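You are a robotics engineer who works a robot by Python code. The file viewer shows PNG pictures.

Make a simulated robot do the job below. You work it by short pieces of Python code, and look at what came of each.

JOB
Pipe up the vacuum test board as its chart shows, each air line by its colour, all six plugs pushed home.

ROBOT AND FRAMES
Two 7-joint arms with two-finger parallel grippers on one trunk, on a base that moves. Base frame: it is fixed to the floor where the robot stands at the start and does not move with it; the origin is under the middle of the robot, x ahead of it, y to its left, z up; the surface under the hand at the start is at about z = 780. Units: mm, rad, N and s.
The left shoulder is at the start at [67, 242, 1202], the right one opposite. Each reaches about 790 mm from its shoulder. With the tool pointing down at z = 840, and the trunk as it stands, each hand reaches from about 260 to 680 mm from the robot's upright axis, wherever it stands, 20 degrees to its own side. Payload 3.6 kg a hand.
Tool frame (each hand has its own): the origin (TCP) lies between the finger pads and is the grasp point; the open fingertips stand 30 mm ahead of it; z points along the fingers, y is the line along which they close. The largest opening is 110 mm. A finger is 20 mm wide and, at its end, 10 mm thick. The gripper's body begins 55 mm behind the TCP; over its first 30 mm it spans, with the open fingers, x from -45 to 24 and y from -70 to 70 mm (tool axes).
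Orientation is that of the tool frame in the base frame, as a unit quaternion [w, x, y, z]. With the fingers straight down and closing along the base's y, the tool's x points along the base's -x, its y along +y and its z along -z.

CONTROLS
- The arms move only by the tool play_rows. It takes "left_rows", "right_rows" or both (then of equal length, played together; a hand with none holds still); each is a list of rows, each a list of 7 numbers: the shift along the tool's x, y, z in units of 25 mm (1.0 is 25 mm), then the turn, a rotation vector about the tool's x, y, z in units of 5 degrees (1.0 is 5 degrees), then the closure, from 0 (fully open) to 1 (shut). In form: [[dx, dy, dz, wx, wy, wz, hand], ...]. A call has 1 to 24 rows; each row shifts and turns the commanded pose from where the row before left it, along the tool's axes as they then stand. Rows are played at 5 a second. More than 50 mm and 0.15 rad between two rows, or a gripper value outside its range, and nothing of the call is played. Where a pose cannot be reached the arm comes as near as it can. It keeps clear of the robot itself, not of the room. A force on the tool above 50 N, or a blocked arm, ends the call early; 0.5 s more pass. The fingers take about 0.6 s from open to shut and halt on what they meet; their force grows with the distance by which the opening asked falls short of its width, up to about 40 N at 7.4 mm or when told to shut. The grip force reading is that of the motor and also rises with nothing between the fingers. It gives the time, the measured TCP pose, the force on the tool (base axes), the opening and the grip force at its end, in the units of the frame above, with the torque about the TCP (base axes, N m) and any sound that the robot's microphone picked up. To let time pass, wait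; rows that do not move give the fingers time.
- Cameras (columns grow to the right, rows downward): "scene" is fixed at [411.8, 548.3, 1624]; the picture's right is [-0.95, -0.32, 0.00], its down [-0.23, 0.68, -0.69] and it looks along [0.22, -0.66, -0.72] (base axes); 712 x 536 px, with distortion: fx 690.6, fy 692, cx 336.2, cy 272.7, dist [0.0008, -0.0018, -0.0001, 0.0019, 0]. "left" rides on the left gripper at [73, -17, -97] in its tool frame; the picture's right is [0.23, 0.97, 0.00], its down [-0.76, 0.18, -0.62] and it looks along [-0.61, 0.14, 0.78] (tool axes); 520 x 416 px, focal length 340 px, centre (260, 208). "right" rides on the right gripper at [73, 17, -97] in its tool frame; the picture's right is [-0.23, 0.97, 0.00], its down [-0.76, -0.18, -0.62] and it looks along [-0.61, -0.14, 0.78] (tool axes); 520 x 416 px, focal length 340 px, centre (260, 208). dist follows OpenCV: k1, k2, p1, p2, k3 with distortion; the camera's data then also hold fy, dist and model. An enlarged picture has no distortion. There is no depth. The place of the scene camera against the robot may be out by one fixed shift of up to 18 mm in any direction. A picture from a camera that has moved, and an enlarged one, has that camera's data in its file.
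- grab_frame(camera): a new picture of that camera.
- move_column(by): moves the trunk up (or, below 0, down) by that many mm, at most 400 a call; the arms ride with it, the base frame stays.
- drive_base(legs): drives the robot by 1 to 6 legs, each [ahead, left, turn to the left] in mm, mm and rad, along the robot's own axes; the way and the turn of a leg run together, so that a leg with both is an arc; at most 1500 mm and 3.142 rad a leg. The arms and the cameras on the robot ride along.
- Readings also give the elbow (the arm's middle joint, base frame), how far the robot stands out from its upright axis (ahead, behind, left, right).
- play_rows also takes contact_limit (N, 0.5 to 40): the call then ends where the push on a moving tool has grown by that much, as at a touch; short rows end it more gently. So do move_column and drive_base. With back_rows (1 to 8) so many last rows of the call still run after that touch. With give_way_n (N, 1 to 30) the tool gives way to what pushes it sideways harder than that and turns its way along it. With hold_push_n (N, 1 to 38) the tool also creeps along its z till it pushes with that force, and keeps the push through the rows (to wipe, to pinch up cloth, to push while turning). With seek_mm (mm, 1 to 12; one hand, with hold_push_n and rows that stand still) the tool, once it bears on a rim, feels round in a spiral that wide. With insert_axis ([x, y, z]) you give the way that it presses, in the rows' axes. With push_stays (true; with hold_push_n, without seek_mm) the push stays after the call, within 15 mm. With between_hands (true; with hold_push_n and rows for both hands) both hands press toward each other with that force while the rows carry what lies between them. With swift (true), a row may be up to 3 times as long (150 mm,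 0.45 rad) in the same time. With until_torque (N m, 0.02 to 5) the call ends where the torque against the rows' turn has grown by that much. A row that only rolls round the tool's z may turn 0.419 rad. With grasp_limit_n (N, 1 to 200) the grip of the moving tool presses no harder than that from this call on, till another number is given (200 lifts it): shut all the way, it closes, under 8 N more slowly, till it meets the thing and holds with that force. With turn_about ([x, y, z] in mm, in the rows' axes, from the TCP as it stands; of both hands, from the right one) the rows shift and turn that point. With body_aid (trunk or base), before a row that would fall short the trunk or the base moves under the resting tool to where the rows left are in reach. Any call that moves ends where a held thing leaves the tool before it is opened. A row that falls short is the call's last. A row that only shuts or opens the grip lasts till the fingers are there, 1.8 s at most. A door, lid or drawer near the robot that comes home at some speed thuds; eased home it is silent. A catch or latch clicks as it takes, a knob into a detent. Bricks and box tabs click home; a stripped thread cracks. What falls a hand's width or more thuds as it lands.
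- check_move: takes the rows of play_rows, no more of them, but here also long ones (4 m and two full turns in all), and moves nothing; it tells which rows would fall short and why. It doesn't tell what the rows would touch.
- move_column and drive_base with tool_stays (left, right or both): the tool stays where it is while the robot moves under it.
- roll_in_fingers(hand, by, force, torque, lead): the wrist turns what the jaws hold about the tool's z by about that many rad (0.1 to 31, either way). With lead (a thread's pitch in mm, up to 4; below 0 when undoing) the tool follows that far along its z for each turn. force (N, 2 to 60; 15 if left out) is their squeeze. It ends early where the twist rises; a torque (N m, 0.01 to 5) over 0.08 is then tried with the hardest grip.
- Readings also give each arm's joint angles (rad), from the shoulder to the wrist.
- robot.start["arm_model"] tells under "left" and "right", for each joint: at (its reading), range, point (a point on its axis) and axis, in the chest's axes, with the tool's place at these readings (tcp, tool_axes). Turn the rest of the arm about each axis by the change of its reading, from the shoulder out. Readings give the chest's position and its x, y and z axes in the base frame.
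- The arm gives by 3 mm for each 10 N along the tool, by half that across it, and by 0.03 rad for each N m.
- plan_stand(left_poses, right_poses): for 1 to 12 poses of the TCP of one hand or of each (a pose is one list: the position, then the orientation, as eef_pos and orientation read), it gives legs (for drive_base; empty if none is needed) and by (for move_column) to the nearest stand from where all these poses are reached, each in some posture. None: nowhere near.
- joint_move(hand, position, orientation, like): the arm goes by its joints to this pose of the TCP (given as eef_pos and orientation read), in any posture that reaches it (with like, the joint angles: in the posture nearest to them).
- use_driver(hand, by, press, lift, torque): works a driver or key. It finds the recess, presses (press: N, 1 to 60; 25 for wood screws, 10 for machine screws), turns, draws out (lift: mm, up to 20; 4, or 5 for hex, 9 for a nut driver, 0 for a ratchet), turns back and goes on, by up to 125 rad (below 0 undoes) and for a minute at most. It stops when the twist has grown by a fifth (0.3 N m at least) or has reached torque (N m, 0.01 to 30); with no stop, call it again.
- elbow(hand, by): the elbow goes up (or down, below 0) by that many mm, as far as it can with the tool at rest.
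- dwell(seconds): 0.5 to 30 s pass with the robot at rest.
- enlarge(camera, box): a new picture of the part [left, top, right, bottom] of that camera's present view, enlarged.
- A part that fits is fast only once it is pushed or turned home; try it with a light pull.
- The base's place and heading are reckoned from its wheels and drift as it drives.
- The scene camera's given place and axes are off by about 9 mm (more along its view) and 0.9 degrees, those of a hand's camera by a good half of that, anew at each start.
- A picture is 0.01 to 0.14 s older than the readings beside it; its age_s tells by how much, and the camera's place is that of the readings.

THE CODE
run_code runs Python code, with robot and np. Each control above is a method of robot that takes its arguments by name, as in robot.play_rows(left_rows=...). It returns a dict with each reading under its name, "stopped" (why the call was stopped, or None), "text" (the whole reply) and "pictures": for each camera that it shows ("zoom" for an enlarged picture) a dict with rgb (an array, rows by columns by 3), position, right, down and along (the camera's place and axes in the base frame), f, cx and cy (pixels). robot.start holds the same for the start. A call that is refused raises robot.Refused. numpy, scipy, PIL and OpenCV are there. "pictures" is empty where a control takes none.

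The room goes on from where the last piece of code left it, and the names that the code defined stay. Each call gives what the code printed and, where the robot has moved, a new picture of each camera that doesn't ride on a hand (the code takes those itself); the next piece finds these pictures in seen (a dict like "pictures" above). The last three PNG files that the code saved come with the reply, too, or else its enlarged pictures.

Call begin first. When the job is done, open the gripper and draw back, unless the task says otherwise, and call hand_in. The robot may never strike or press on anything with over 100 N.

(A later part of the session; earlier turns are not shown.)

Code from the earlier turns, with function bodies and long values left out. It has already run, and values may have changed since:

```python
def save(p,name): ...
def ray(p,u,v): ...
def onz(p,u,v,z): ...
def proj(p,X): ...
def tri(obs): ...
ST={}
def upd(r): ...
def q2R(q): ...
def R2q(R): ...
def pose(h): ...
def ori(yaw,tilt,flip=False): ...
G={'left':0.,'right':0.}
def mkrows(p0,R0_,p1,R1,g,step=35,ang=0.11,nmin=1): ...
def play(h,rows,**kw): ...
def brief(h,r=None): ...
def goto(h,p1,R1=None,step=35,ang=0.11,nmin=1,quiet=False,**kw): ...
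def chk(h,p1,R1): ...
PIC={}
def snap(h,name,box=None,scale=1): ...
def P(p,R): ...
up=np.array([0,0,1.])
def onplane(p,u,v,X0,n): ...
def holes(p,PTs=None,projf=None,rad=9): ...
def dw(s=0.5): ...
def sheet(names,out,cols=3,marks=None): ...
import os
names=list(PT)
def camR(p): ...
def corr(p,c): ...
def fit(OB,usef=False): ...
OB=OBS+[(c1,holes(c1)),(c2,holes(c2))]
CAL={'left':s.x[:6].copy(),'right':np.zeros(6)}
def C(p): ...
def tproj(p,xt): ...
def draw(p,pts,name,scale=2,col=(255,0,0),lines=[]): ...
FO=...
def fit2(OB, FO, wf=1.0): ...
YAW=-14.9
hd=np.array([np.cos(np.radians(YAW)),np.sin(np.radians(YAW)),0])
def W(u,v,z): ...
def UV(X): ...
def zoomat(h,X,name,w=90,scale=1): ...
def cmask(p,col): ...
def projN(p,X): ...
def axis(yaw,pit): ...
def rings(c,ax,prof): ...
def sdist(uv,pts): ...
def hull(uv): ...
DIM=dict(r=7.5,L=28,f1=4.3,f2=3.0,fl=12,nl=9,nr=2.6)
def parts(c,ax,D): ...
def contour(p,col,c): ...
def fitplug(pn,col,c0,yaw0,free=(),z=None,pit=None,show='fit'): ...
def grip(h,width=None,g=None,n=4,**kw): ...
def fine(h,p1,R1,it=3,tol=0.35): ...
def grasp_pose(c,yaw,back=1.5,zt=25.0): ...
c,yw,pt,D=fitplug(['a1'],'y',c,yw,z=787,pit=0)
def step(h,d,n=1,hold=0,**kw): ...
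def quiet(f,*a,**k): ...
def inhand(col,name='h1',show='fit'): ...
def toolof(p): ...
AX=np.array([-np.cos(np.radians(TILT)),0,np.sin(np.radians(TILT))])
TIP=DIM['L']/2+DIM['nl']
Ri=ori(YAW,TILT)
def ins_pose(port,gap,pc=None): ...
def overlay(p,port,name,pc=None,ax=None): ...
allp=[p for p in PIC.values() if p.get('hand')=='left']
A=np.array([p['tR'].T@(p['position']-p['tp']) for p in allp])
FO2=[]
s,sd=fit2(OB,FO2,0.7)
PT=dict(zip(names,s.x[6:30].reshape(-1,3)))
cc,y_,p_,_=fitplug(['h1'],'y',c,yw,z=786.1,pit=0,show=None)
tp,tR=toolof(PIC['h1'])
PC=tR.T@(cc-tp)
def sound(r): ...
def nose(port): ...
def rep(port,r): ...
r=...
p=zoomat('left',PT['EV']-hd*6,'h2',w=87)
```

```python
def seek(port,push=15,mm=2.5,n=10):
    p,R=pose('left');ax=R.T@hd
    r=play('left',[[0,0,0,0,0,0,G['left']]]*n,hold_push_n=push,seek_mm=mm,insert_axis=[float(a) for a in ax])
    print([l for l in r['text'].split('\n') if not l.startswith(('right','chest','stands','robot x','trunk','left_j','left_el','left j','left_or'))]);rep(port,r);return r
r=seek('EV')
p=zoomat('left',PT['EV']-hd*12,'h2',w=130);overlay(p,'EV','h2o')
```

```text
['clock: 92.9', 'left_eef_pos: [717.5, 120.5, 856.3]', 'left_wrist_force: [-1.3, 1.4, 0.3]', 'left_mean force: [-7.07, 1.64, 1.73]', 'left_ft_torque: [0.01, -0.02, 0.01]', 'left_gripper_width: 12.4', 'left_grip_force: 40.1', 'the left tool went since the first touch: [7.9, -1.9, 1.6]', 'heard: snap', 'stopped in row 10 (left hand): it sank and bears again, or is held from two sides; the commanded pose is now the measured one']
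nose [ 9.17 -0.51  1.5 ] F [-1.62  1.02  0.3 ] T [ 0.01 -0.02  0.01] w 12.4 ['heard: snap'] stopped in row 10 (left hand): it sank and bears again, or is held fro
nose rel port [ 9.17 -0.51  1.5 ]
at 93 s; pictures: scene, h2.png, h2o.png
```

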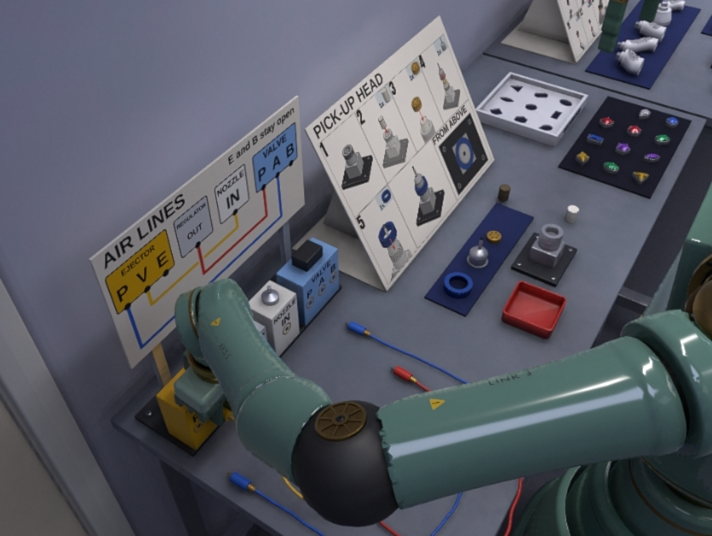

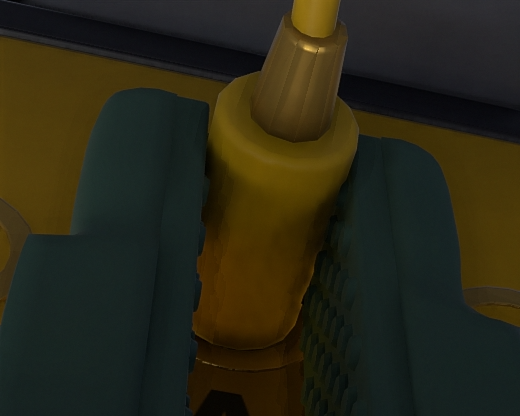

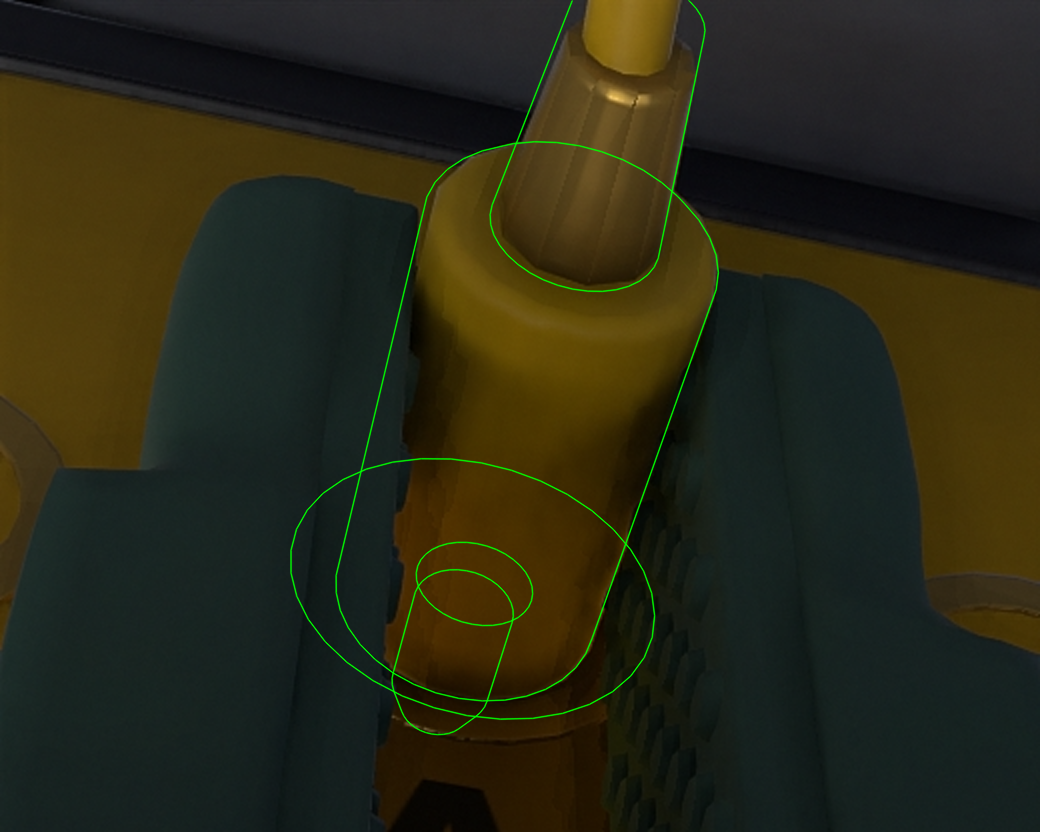

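```python
def tug(port,lim=3.0):
    r=step('left',-hd*3,n=8,contact_limit=lim);rep(port,r);return r
def press(port,lim=14):
    r=step('left',hd*6,n=10,contact_limit=lim);rep(port,r);return r
r=tug('EV');r=press('EV')
r=dw();rep('EV',r)
```

```text
nose [ 9.13 -0.52  1.48] F [-1.    0.25  1.3 ] T [ 0.04 -0.02  0.  ] w 12.4 [] stopped in row 8 (left hand): the force on the tool changed by as much
nose [10.3  -0.41  1.3 ] F [-4.81  0.17  1.6 ] T [ 0.03 -0.03  0.04] w 12.4 [] stopped in row 10 (left hand): the force on the tool changed by as muc
nose [10.29 -0.38  1.3 ] F [-4.44  0.37  1.5 ] T [0. 0. 0.] w 12.4 []
at 98 s; pictures: scene
```

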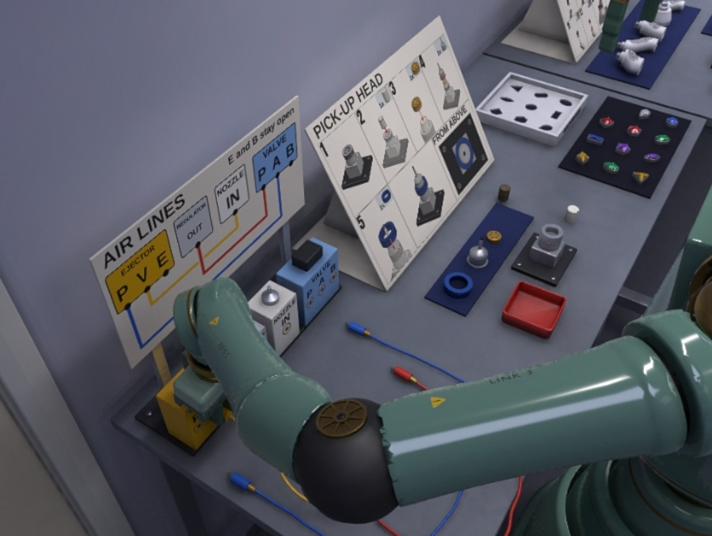

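```python
def release():
    step('left',-hd*0.7)
    grip('left',21,n=5)
    p,R=pose('left')
    r=goto('left',p-R[:,2]*45,R,step=9,contact_limit=8)
release()
G['left']=0.3
goto('left',PT['EV']+W(-55,10,75),ori(YAW-50,5));dw()
snap('left','s1',scale=2)
p=zoomat('left',PT['EV']-hd*12,'h2',w=100,scale=2)
goto('left',W(500,200,980),ori(YAW,-10));dw()
snap('left','s2',scale=2)
```

```text
left t 100.4 pos [718.5 118.9 856. ] z [ 0.12 -0.05 -0.99] F [-0.3, -0.1, -0.3] T [0.0, 0.0, -0.03] w 20.6 gf 0.0 stop None
left t 102.7 pos [712.8 121.1 899.9] z [ 0.12 -0.05 -0.99] F [0.4, 0.7, -0.1] T [0.02, 0.05, 0.01] w 20.6 gf 0.1 stop None
   err [-0.09  0.1  -0.7 ] [0. 0. 0.]
left t 104.7 pos [683.6 137.1 902.7] z [ 0.04 -0.07 -1.  ] F [0.2, 0.1, -0.2] T [-0.01, -0.01, -0.01] w 77.4 gf 0.0 stop None
   err [ 1.24  0.03 -0.64] [ 0.47 -0.18  0.27]
left t 107.6 pos [533.4  66.4 980.5] z [-0.17  0.04 -0.98] F [0.0, -0.1, 0.1] T [0.01, 0.02, -0.01] w 77.4 gf 0.0 stop None
   err [-1.21  1.69  0.5 ] [-0.49  0.13 -0.05]
at 108 s; pictures: scene, s1.png, h2.png, s2.png
```

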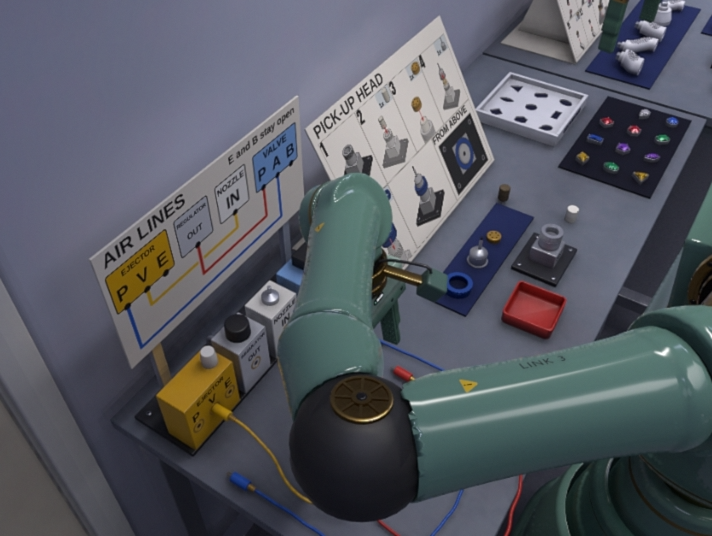

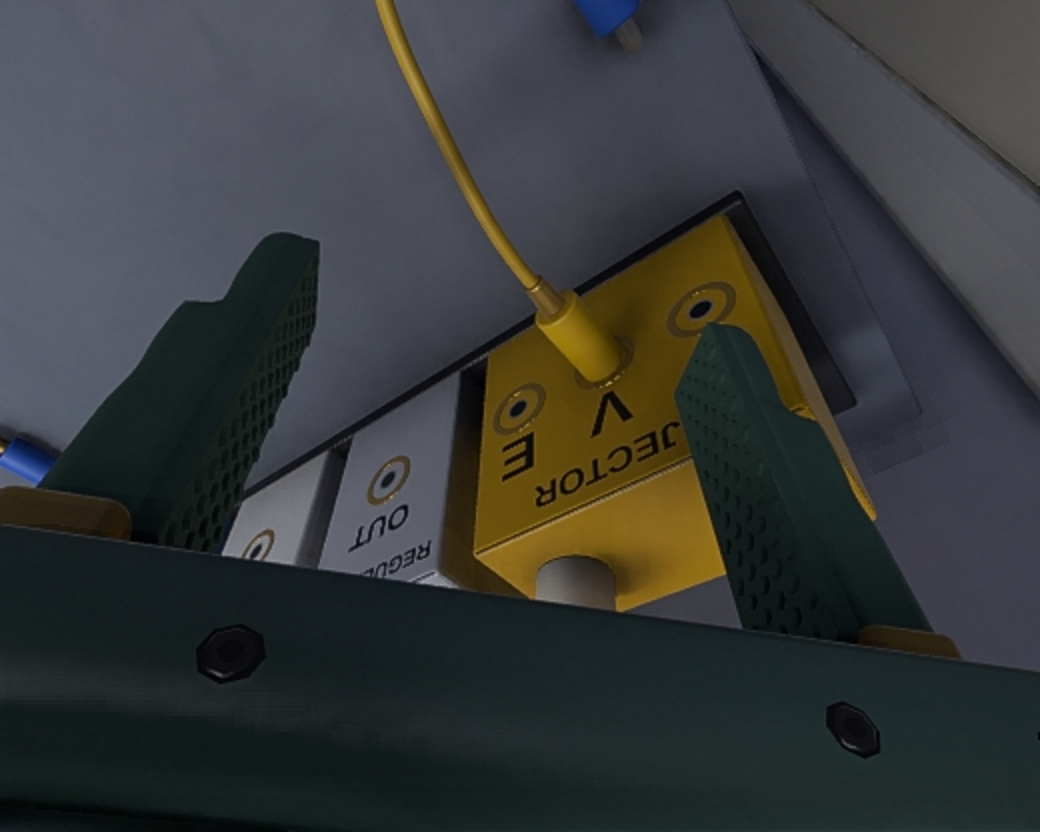

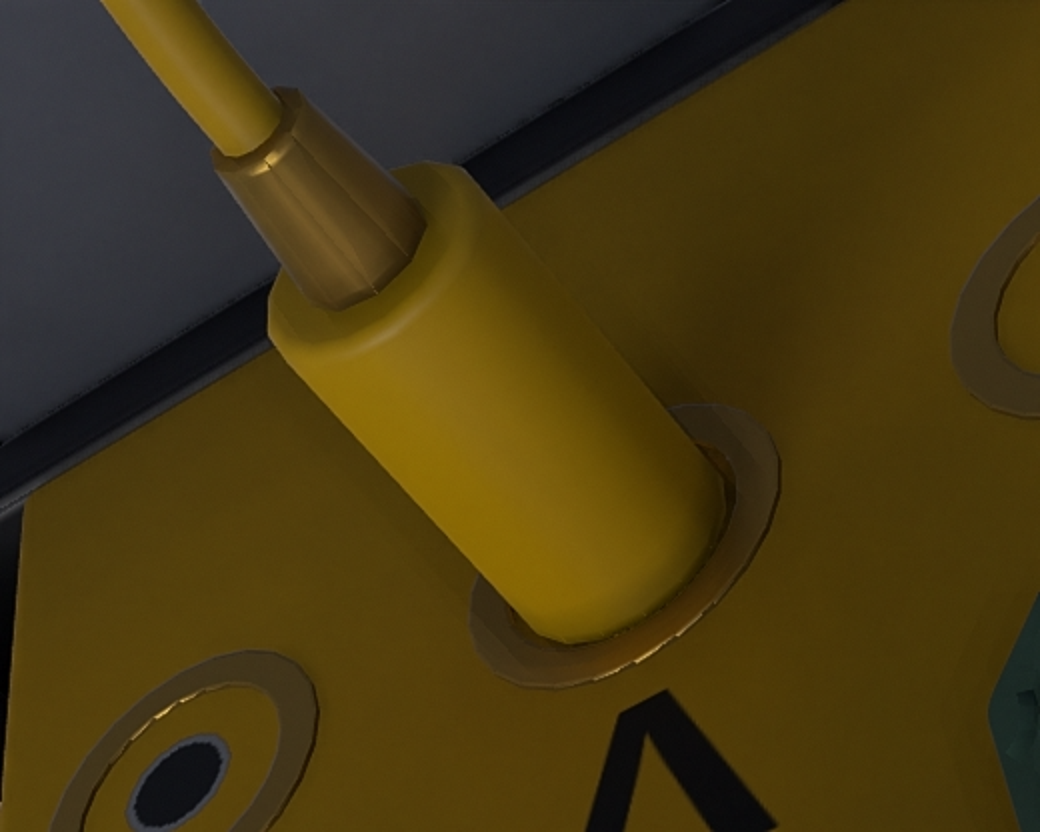

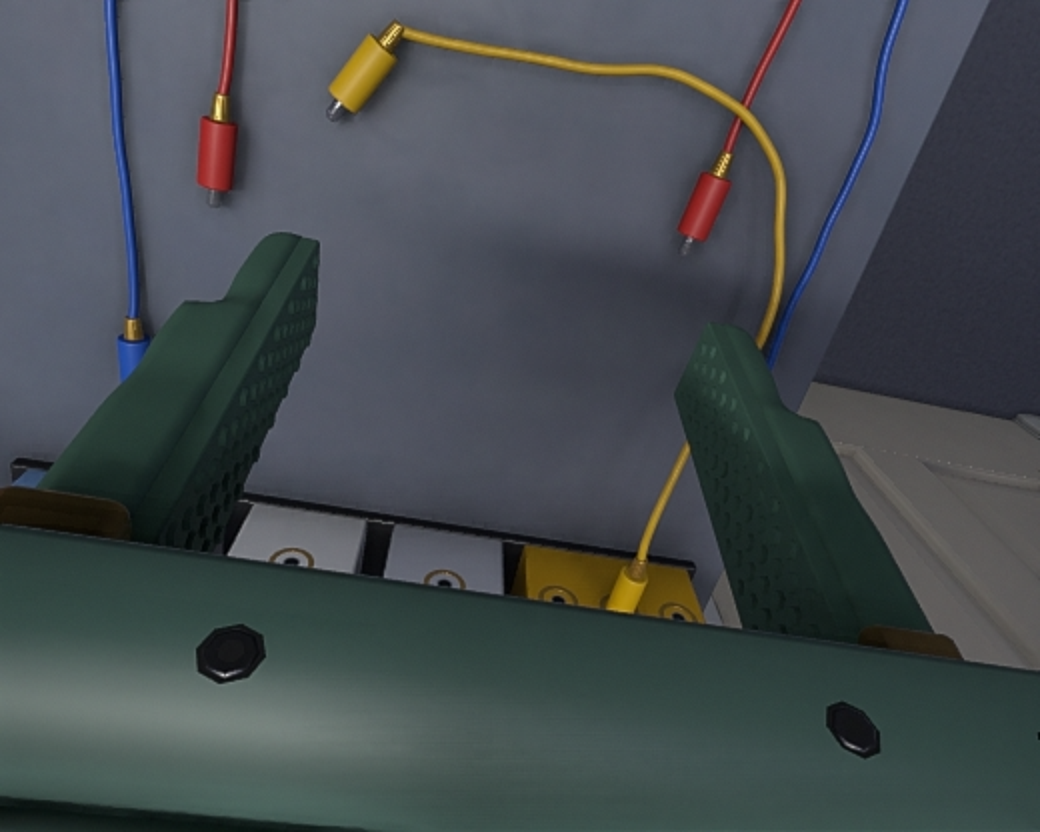

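```python
ZP=786.5
def coarse(pn,front,back):
    q=C(PIC[pn]);a=onz(q,front[0]/2,front[1]/2,ZP);b=onz(q,back[0]/2,back[1]/2,ZP)
    d=a-b;yaw=np.degrees(np.arctan2(d[1],d[0]));c=a-d/np.linalg.norm(d)*(TIP-2)
    print('coarse',UV(c),yaw);return c,yaw
def hover(c,yaw,col,width=28):
    G['left']=1-width/110
    pg,Rg=grasp_pose(c,yaw,zt=24.5)
    p,R=pose('left')
    print(chk('left',pg+up*30,Rg))
    goto('left',pg+up*70,Rg,quiet=True)
    goto('left',pg+up*30,Rg,step=15);dw()
    zoomat('left',c,'a1',w=130)
    c,yaw,_,_=fitplug(['a1'],col,c,yaw,z=ZP,pit=0)
    os.remove('a1.png')
    snap('left','s1',scale=2)
    return c,yaw
c,yw=coarse('s2',(686,248),(725,153))
c,yw=hover(c,yw,'r')
```

```text
coarse [484.78 285.05 786.5 ] -18.585330056641716
every row is in reach
left t 110.4 pos [537.8 153.1 839.1] z [ 0.2  -0.07 -0.98] F [-0.8, 0.2, -0.1] T [-0.01, 0.01, -0.01] w 27.5 gf 0.0 stop None
   err [ 2.27  0.19 -1.36] [-0.13  0.05  0.06]
plug [543.   151.25 786.5 ] uvz [485.85 285.79 786.5 ] yaw -20.8 pitch -0.0 {} med 0.156
at 111 s; pictures: scene, fit.png, s1.png
```

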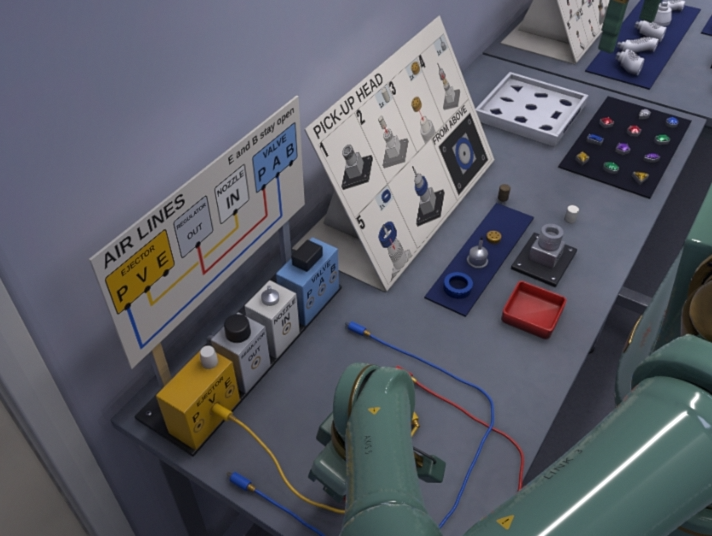

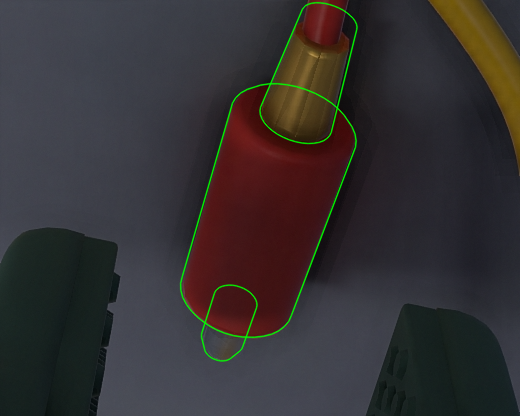

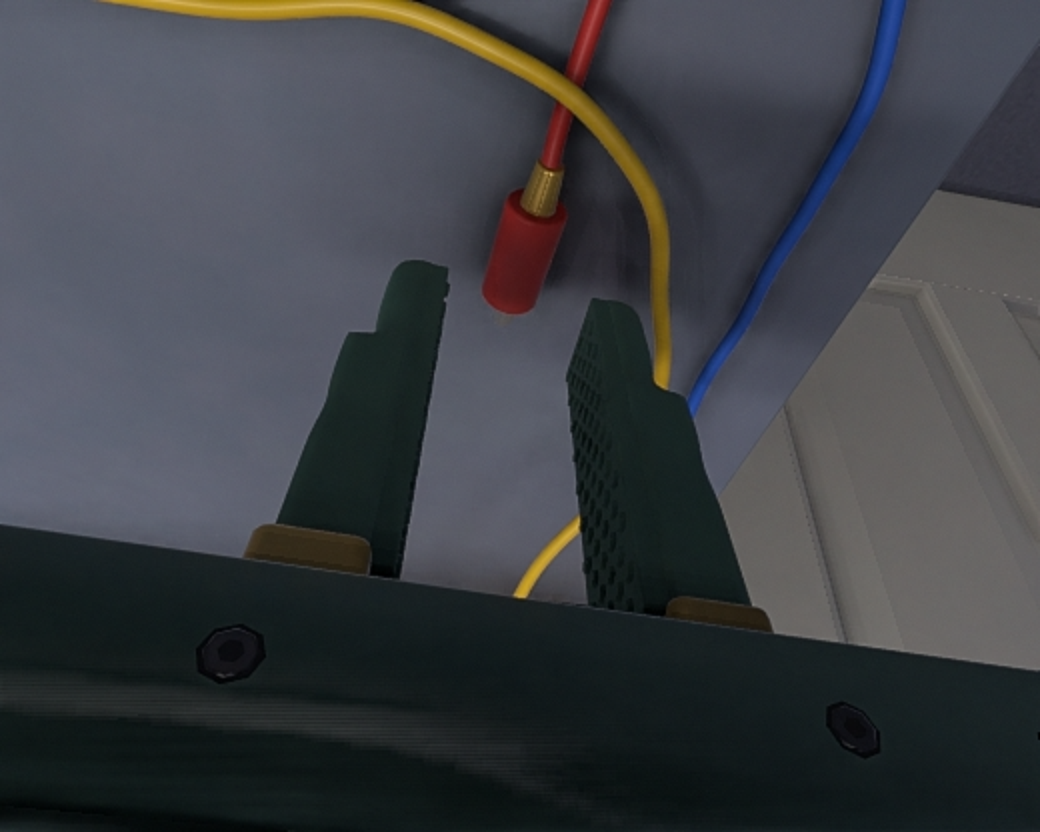

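```python
DIM['fl']=9.5
_pose0=pose
def cpose():
    p=robot.grab_frame(camera='left')['pictures']['left'];return toolof(p)
def cgoto(p1,R1,step=10,ang=0.06,nmin=2,**kw):
    p0,Ra=cpose();rows=mkrows(p0,Ra,np.array(p1,float),R1,G['left'],step,ang,nmin)
    for i in range(0,len(rows),24):
        r=play('left',rows[i:i+24],**kw)
        if r['stopped']:print('STOP',r['stopped']);break
    if sound(r):print(sound(r))
    return r
def pick(c,yaw,col,width=24):
    global PC
    G['left']=1-width/110
    pg,Rg=grasp_pose(c,yaw,back=1.5,zt=24.5)
    cgoto(pg+up*8,Rg,step=8)
    r=step('left',[0,0,-12],n=12,contact_limit=3);brief('left')
    tp,tR=cpose();low=(tp+tR@[10,0,30])[2];print('low corner',low,'off',tR.T@(tp-pg))
    if not r['stopped'] or low>781.8: print('no proper touch');snap('left','s1',scale=2);return False
    step('left',[0,0,0.4]);dw()
    zoomat('left',c,'h1',w=130);tp,tR=toolof(PIC['h1']);zz=min(low,(tp+tR@[10,0,30])[2])+6.9
    cc,y_,_,_=fitplug(['h1'],col,c,yaw,z=zz,pit=0,show=None)
    PC=tR.T@(cc-tp);print('PC',PC);PC[1]=-0.3
    grip('left',18,n=3);grip('left',g=1,n=5)
    p=zoomat('left',c,'h2',w=130);overlay(p,'OUT','h2o');os.remove('h1.png');os.remove('h2.png')
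    snap('left','s1',scale=2);return True
pick(c,yw,'r')
```

```text
left t 114.3 pos [538.1 154.3 811.8] z [ 0.2  -0.07 -0.98] F [-1.9, 0.1, 1.7] T [-0.01, 0.03, -0.02] w 23.7 gf 0.0 stop stopped in row 10 (left hand): the force on the tool changed by as much as was asked; the commanded pose now lies on the row's line, as far along as the tool got
low corner 780.1883461611183 off [-0.29 -0.67 -1.13]
plug [541.9  150.65 787.09] uvz [484.94 284.92 787.09] yaw -20.5 pitch 0.0 {} med 0.118
PC [-0.3  -0.38 25.26]
left t 116.1 pos [536.2 154.8 811.4] z [ 0.2  -0.07 -0.98] F [-0.2, -0.4, -0.3] T [-0.02, 0.03, -0.01] w 17.6 gf 0.1 stop None
left t 117.5 pos [536.4 154.6 811.3] z [ 0.2  -0.07 -0.98] F [0.9, -0.3, 0.2] T [-0.03, 0.01, 0.0] w 12.3 gf 39.8 stop None
nose rel port [-171.67   75.56  -41.48]
at 118 s; pictures: scene, h2o.png, s1.png
```

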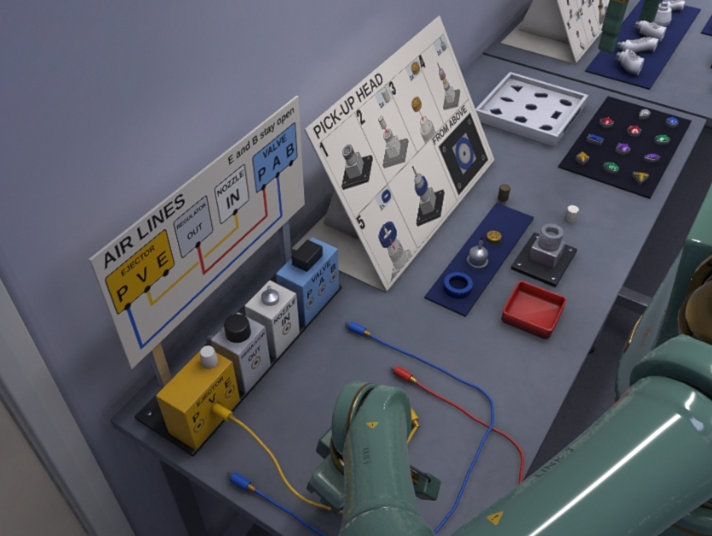

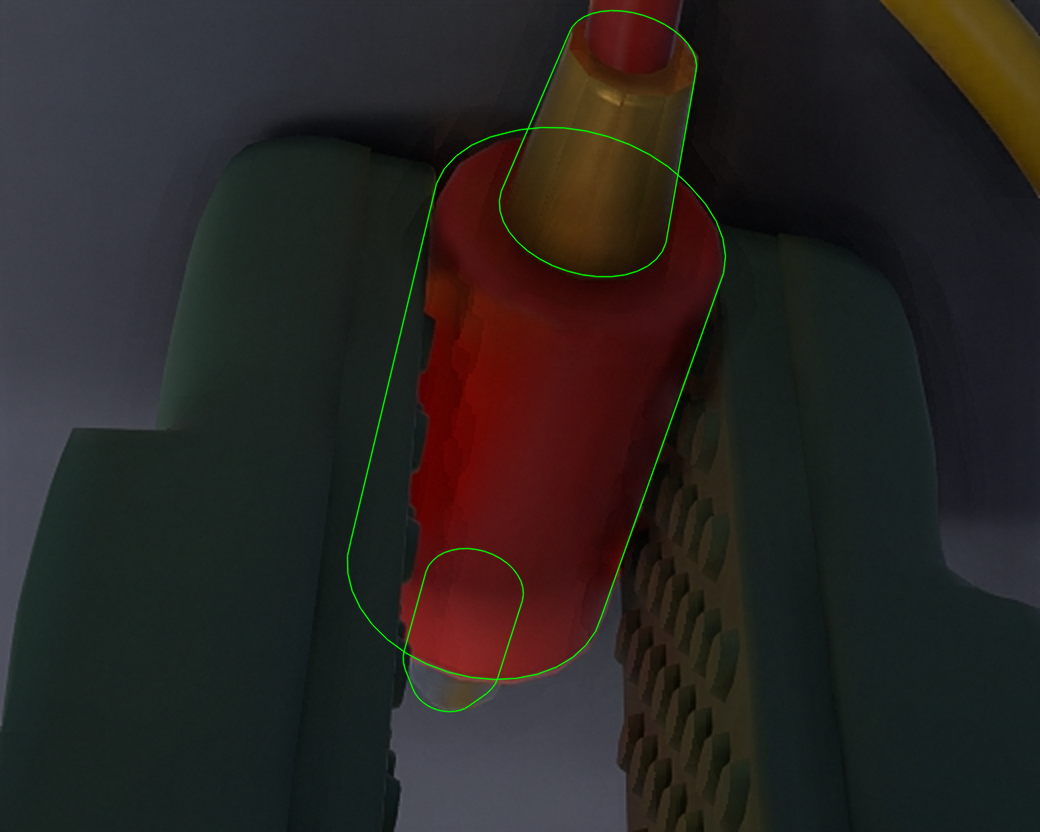

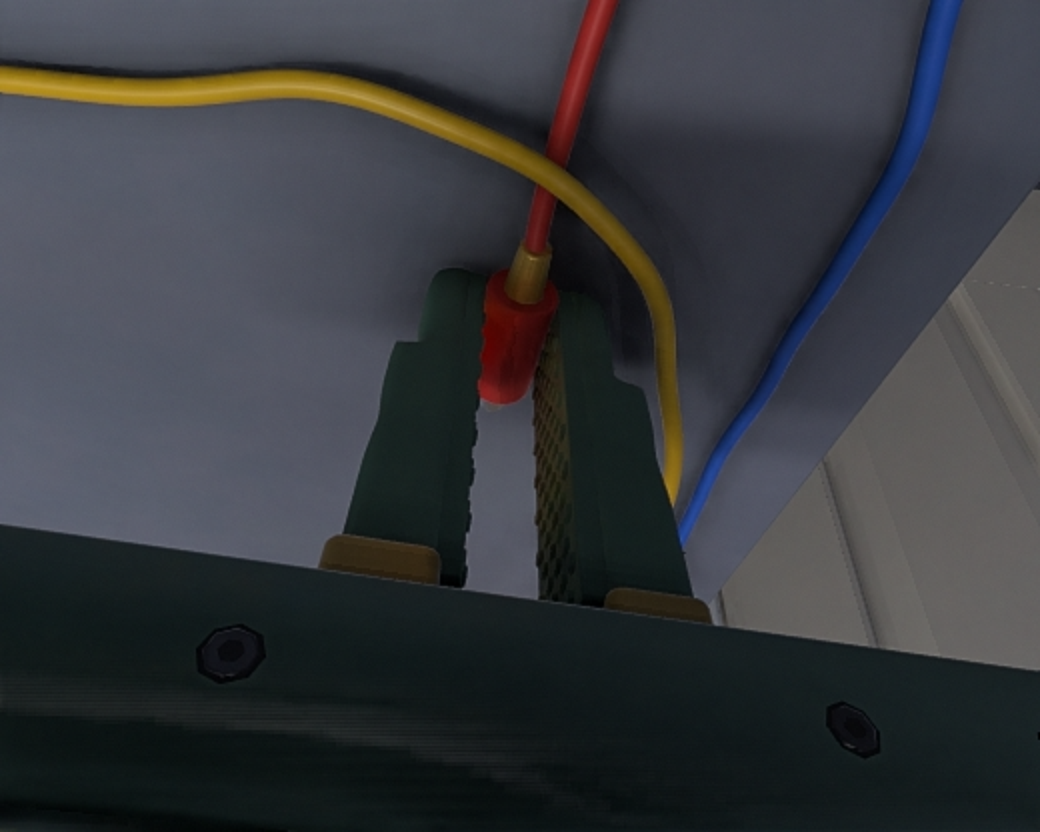

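```python
def holefit(p,port):
    # observed port centre from the brass ring / hole, as offset in the face plane
    pass
def approach(port,gap=6):
    cgoto(ins_pose(port,25),Ri,step=12)
    cgoto(ins_pose(port,gap),Ri,step=6);dw()
    p=zoomat('left',PT[port]-hd*12,'h2',w=130);overlay(p,port,'h2o');os.remove('h2.png')
    snap('left','s1',scale=2);brief('left')
tp,tR=cpose()
cgoto(tp+up*7,tR,step=4)
cgoto(tp+W(80,-35,14),Ri,step=10)
approach('OUT')
```

```text
nose rel port [-7.68  0.05 -0.88]
left t 124.2 pos [677.1  36.7 852.9] z [ 0.2  -0.05 -0.98] F [-0.2, -0.1, 0.0] T [0.01, 0.0, -0.01] w 12.3 gf 39.7 stop None
at 124 s; pictures: scene, h2o.png, s1.png
```

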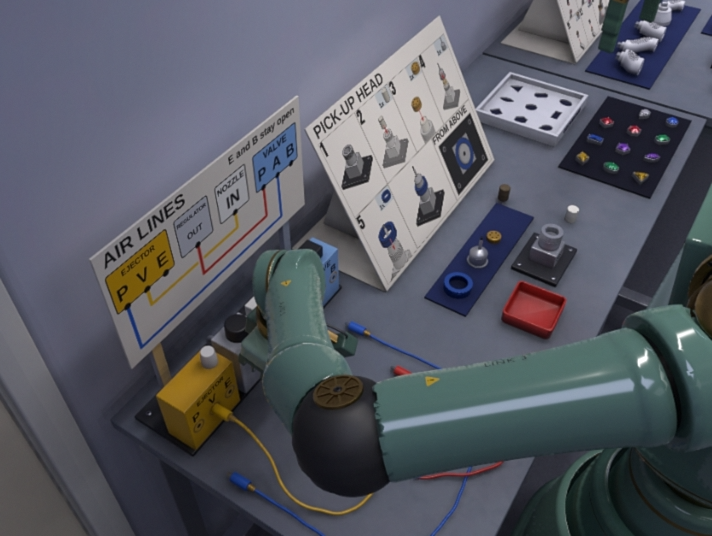

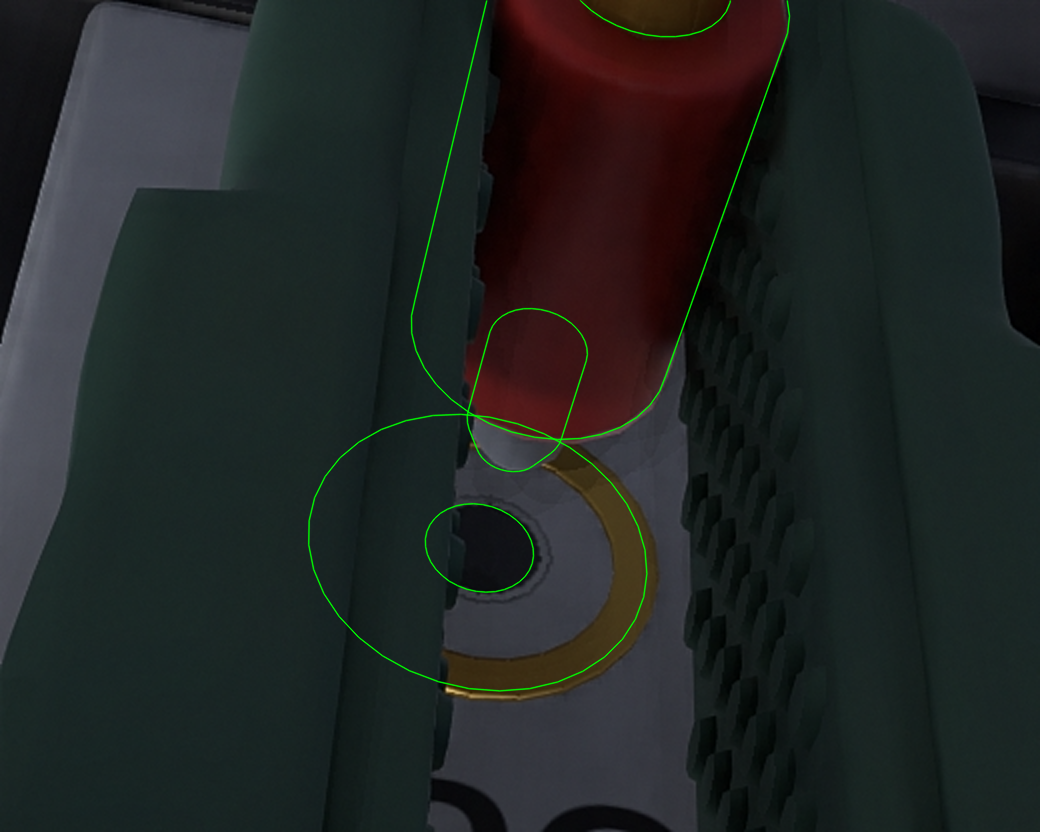

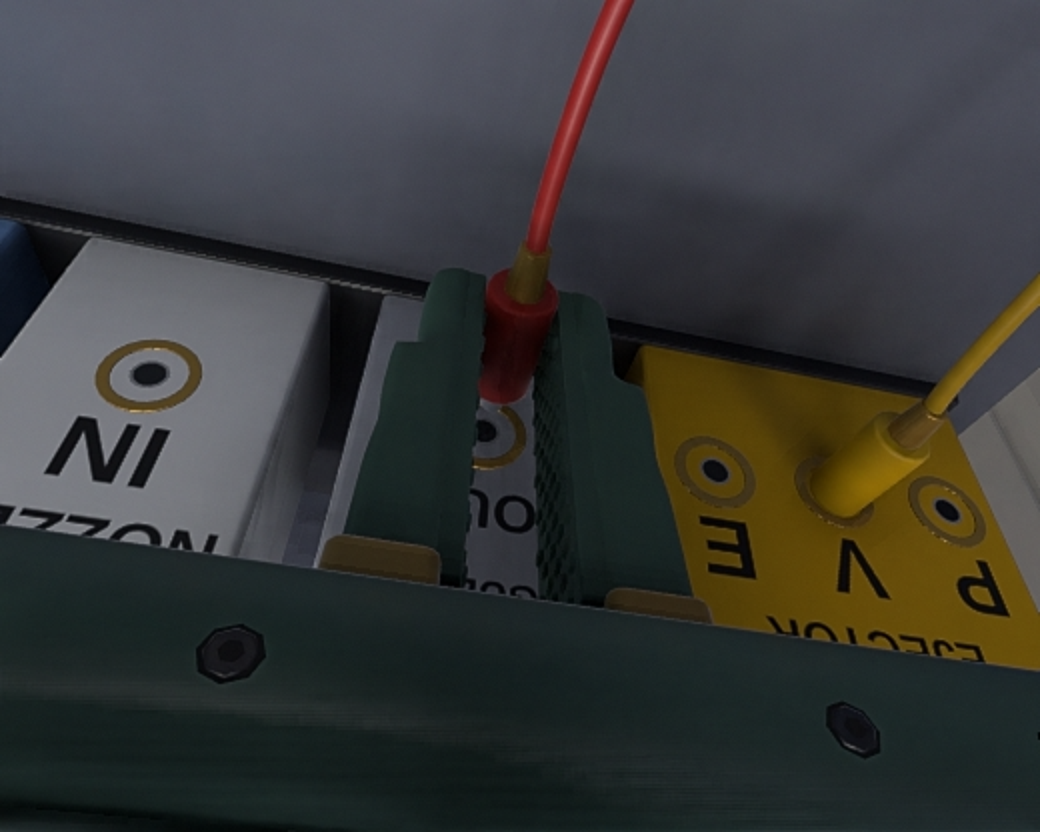

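```python
step('left',W(5.5,0.3,1.2),n=4);dw();print(nose('OUT'))
r=seek('OUT');brief('left')
p=zoomat('left',PT['OUT']-hd*12,'h2',w=130);overlay(p,'OUT','h2o');os.remove('h2.png')
```

```text
[-1.31 -1.43  0.23]
['clock: 129.6', 'left_eef_pos: [693.3, 32.4, 854.6]', 'left_wrist_force: [-5.2, 0.6, 2.6]', 'left_mean force: [-6.57, 1.45, 1.36]', 'left_ft_torque: [0.01, 0.01, 0.0]', 'left_gripper_width: 12.3', 'left_grip_force: 39.8', 'the left tool went since the first touch: [7.8, -1.6, 1.4]', 'heard: snap', 'stopped in row 10 (left hand): it sank and bears again, or is held from two sides; the commanded pose is now the measured one']
nose [ 9.78 -0.31  1.76] F [-5.18 -0.76  2.6 ] T [0.01 0.01 0.  ] w 12.3 ['heard: snap'] stopped in row 10 (left hand): it sank and bears again, or is held fro
left t 129.6 pos [693.3  32.4 854.6] z [ 0.14 -0.05 -0.99] F [-5.2, 0.6, 2.6] T [0.01, 0.01, 0.0] w 12.3 gf 39.8 stop stopped in row 10 (left hand): it sank and bears again, or is held from two sides; the commanded pose is now the measured one
nose rel port [ 9.78 -0.31  1.76]
at 130 s; pictures: scene, h2o.png
```

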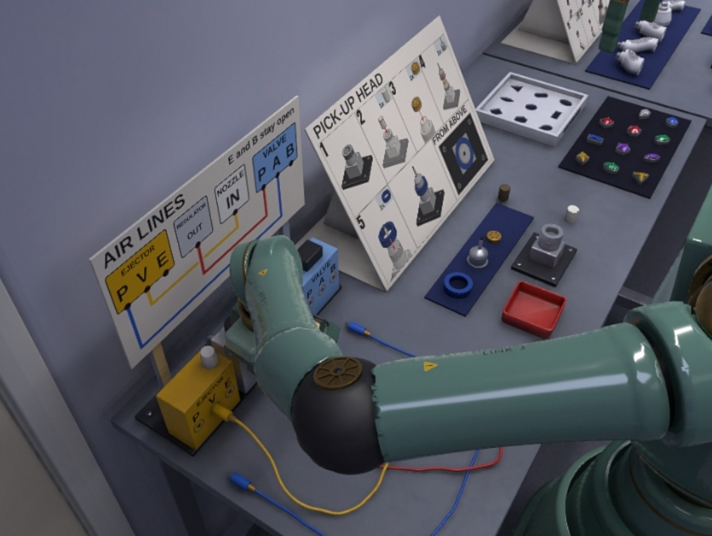

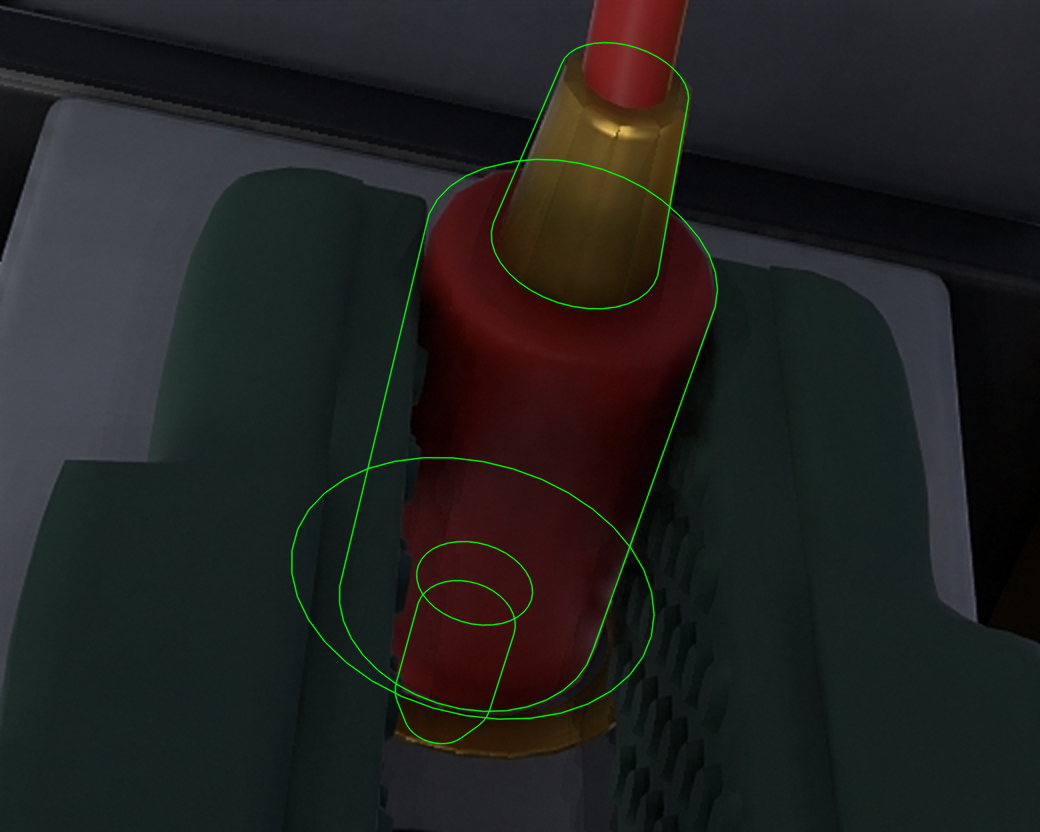

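```python
def finish(port):
    f=UV(np.array(ST['left_wrist_force']))[0]
    r=step('left',-hd*5,n=12,contact_limit=float(3.5+max(0,-f)));rep(port,r)
    r=press(port)
    if nose(port)[0]<8.3: print('not deep');return False
    release();return True
if finish('OUT'):
    G['left']=0.0
    goto('left',W(520,150,980),ori(YAW,-10));dw()
    snap('left','s2',scale=2)
```

```text
nose [ 8.67 -0.89  0.78] F [8.07 0.39 0.2 ] T [-0.01 -0.21  0.02] w 12.3 [] 
nose [ 9.12 -0.6   0.47] F [-6.16 -0.19  1.7 ] T [ 0.02  0.06 -0.03] w 12.3 [] 
left t 136.8 pos [693.6  32.1 854.2] z [ 0.13 -0.05 -0.99] F [-0.1, 0.8, 0.2] T [0.04, -0.02, -0.02] w 20.5 gf 0.1 stop None
left t 139.2 pos [690.2  34.9 899.1] z [ 0.13 -0.05 -0.99] F [0.0, 0.1, -0.3] T [0.01, -0.05, 0.0] w 20.5 gf 0.1 stop None
   err [2.65 0.63 0.36] [0. 0. 0.]
left t 140.9 pos [539.7  11.5 980.6] z [-0.17  0.05 -0.98] F [0.1, -0.2, 0.1] T [-0.01, 0.0, -0.03] w 109.4 gf 0.1 stop None
   err [-1.39  0.25  0.6 ] [ 0.08  0.05 -0.1 ]
at 141 s; pictures: scene, s2.png
```

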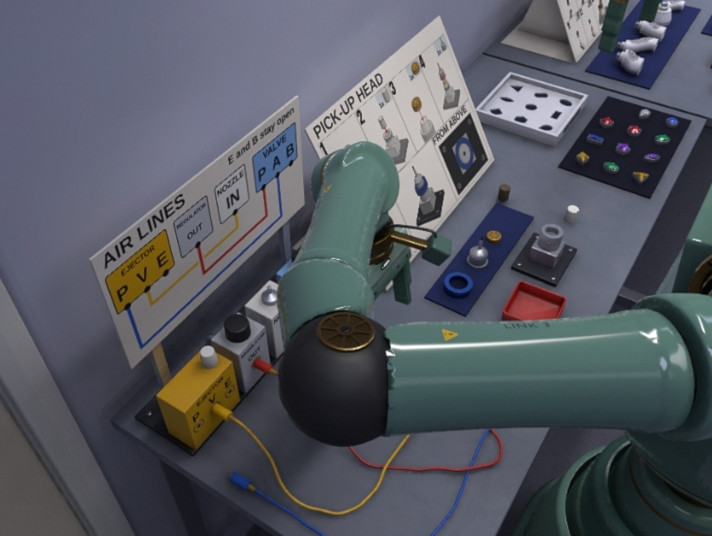

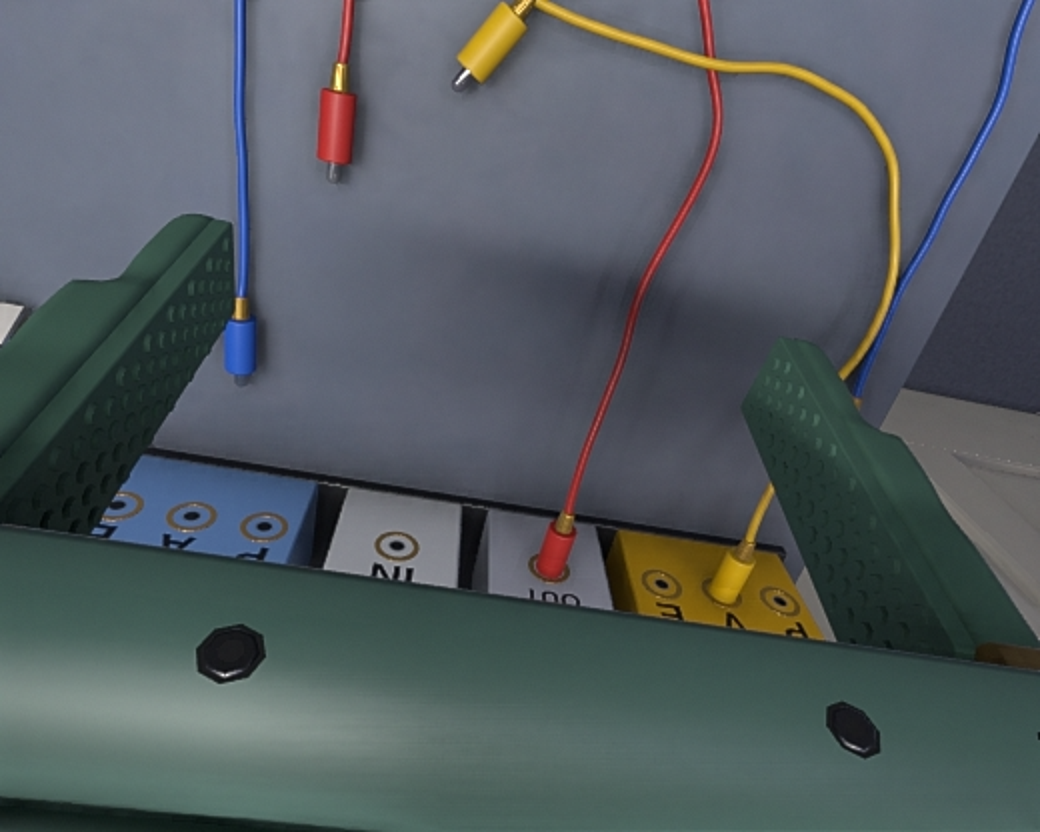

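```python
c,yw=coarse('s2',(458,86),(528,3))
c,yw=hover(c,yw,'y')
```

```text
coarse [466.83 137.5  786.5 ] -46.52807192689828
every row is in reach
left t 144.2 pos [483.1  18.5 840.9] z [ 0.15 -0.15 -0.98] F [-0.2, -0.1, 0.9] T [0.0, -0.02, -0.03] w 28.7 gf 0.1 stop None
   err [1.15 0.87 0.44] [-0.07 -0.21  0.11]
plug [485.4   11.62 786.5 ] uvz [466.09 136.04 786.5 ] yaw -46.3 pitch 0.0 {} med 0.128
at 145 s; pictures: scene, fit.png, s1.png
```

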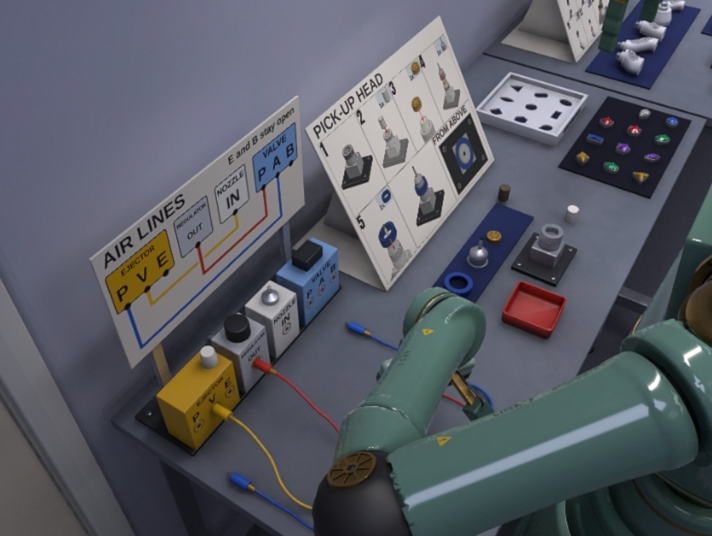

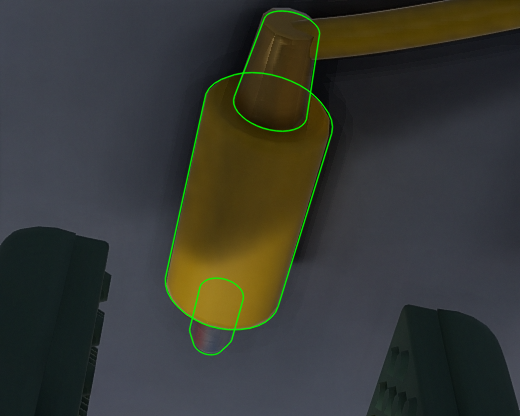

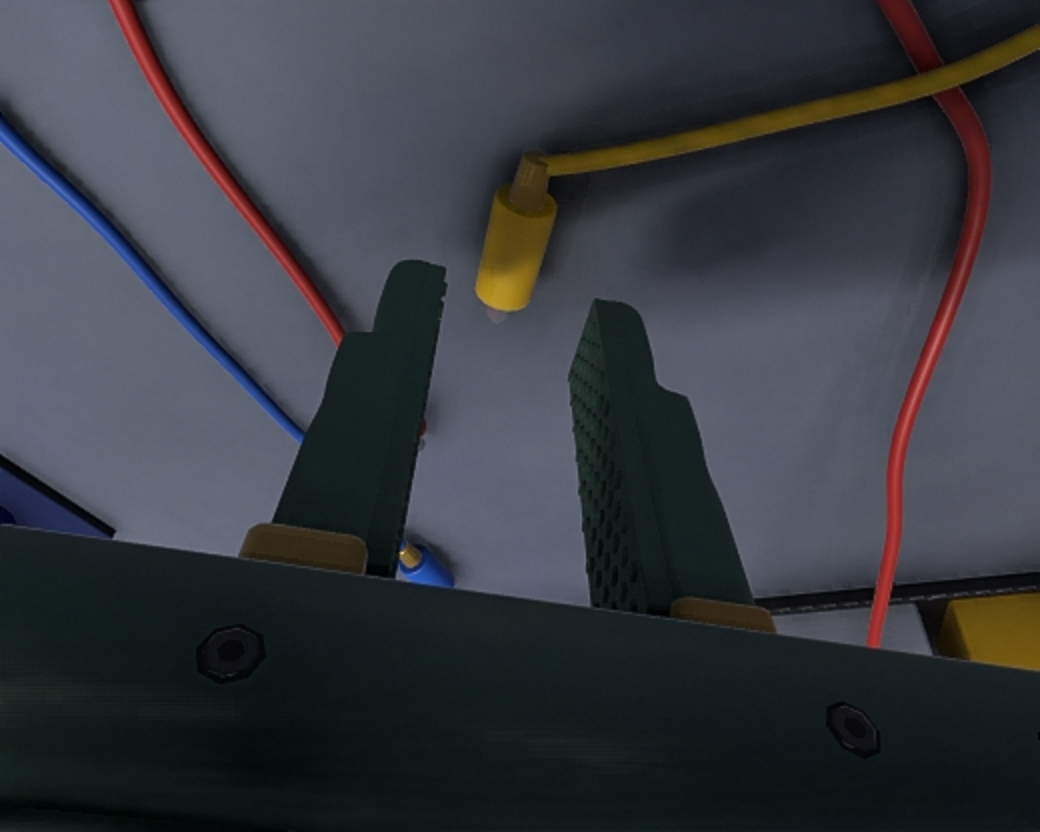

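```python
if pick(c,yw,'y'):
    tp,tR=cpose()
    cgoto(tp+up*25,tR,step=6)
    cgoto(tp+W(80,0,40),Ri,step=10)
    approach('IN')
```

```text
left t 148.1 pos [481.1  17.2 811.1] z [ 0.15 -0.15 -0.98] F [0.0, -0.3, 1.7] T [0.0, 0.02, 0.02] w 23.8 gf 0.3 stop stopped in row 9 (left hand): the force on the tool changed by as much as was asked; the commanded pose now lies on the row's line, as far along as the tool got
low corner 779.4897111144666 off [ 0.4  -0.03 -0.55]
plug [484.84  12.41 786.39] uvz [465.35 136.66 786.39] yaw -46.3 pitch -0.0 {} med 0.137
PC [-0.48  0.02 25.78]
left t 150.1 pos [479.   15.9 812.4] z [ 0.15 -0.15 -0.98] F [-0.6, -0.3, -0.2] T [0.01, -0.01, 0.01] w 17.6 gf 0.0 stop None
left t 151.5 pos [479.3  16.2 812.3] z [ 0.15 -0.15 -0.98] F [-0.5, 0.0, -0.7] T [0.03, -0.03, 0.02] w 12.6 gf 40.1 stop None
nose rel port [-195.54  -83.73  -42.5 ]
nose rel port [-4.39 -0.21  0.16]
left t 159.1 pos [658.6 -35.  854.2] z [ 0.21 -0.05 -0.98] F [-0.5, 0.3, -0.3] T [-0.04, -0.01, 0.01] w 12.6 gf 40.1 stop None
at 159 s; pictures: scene, h2o.png, s1.png
```

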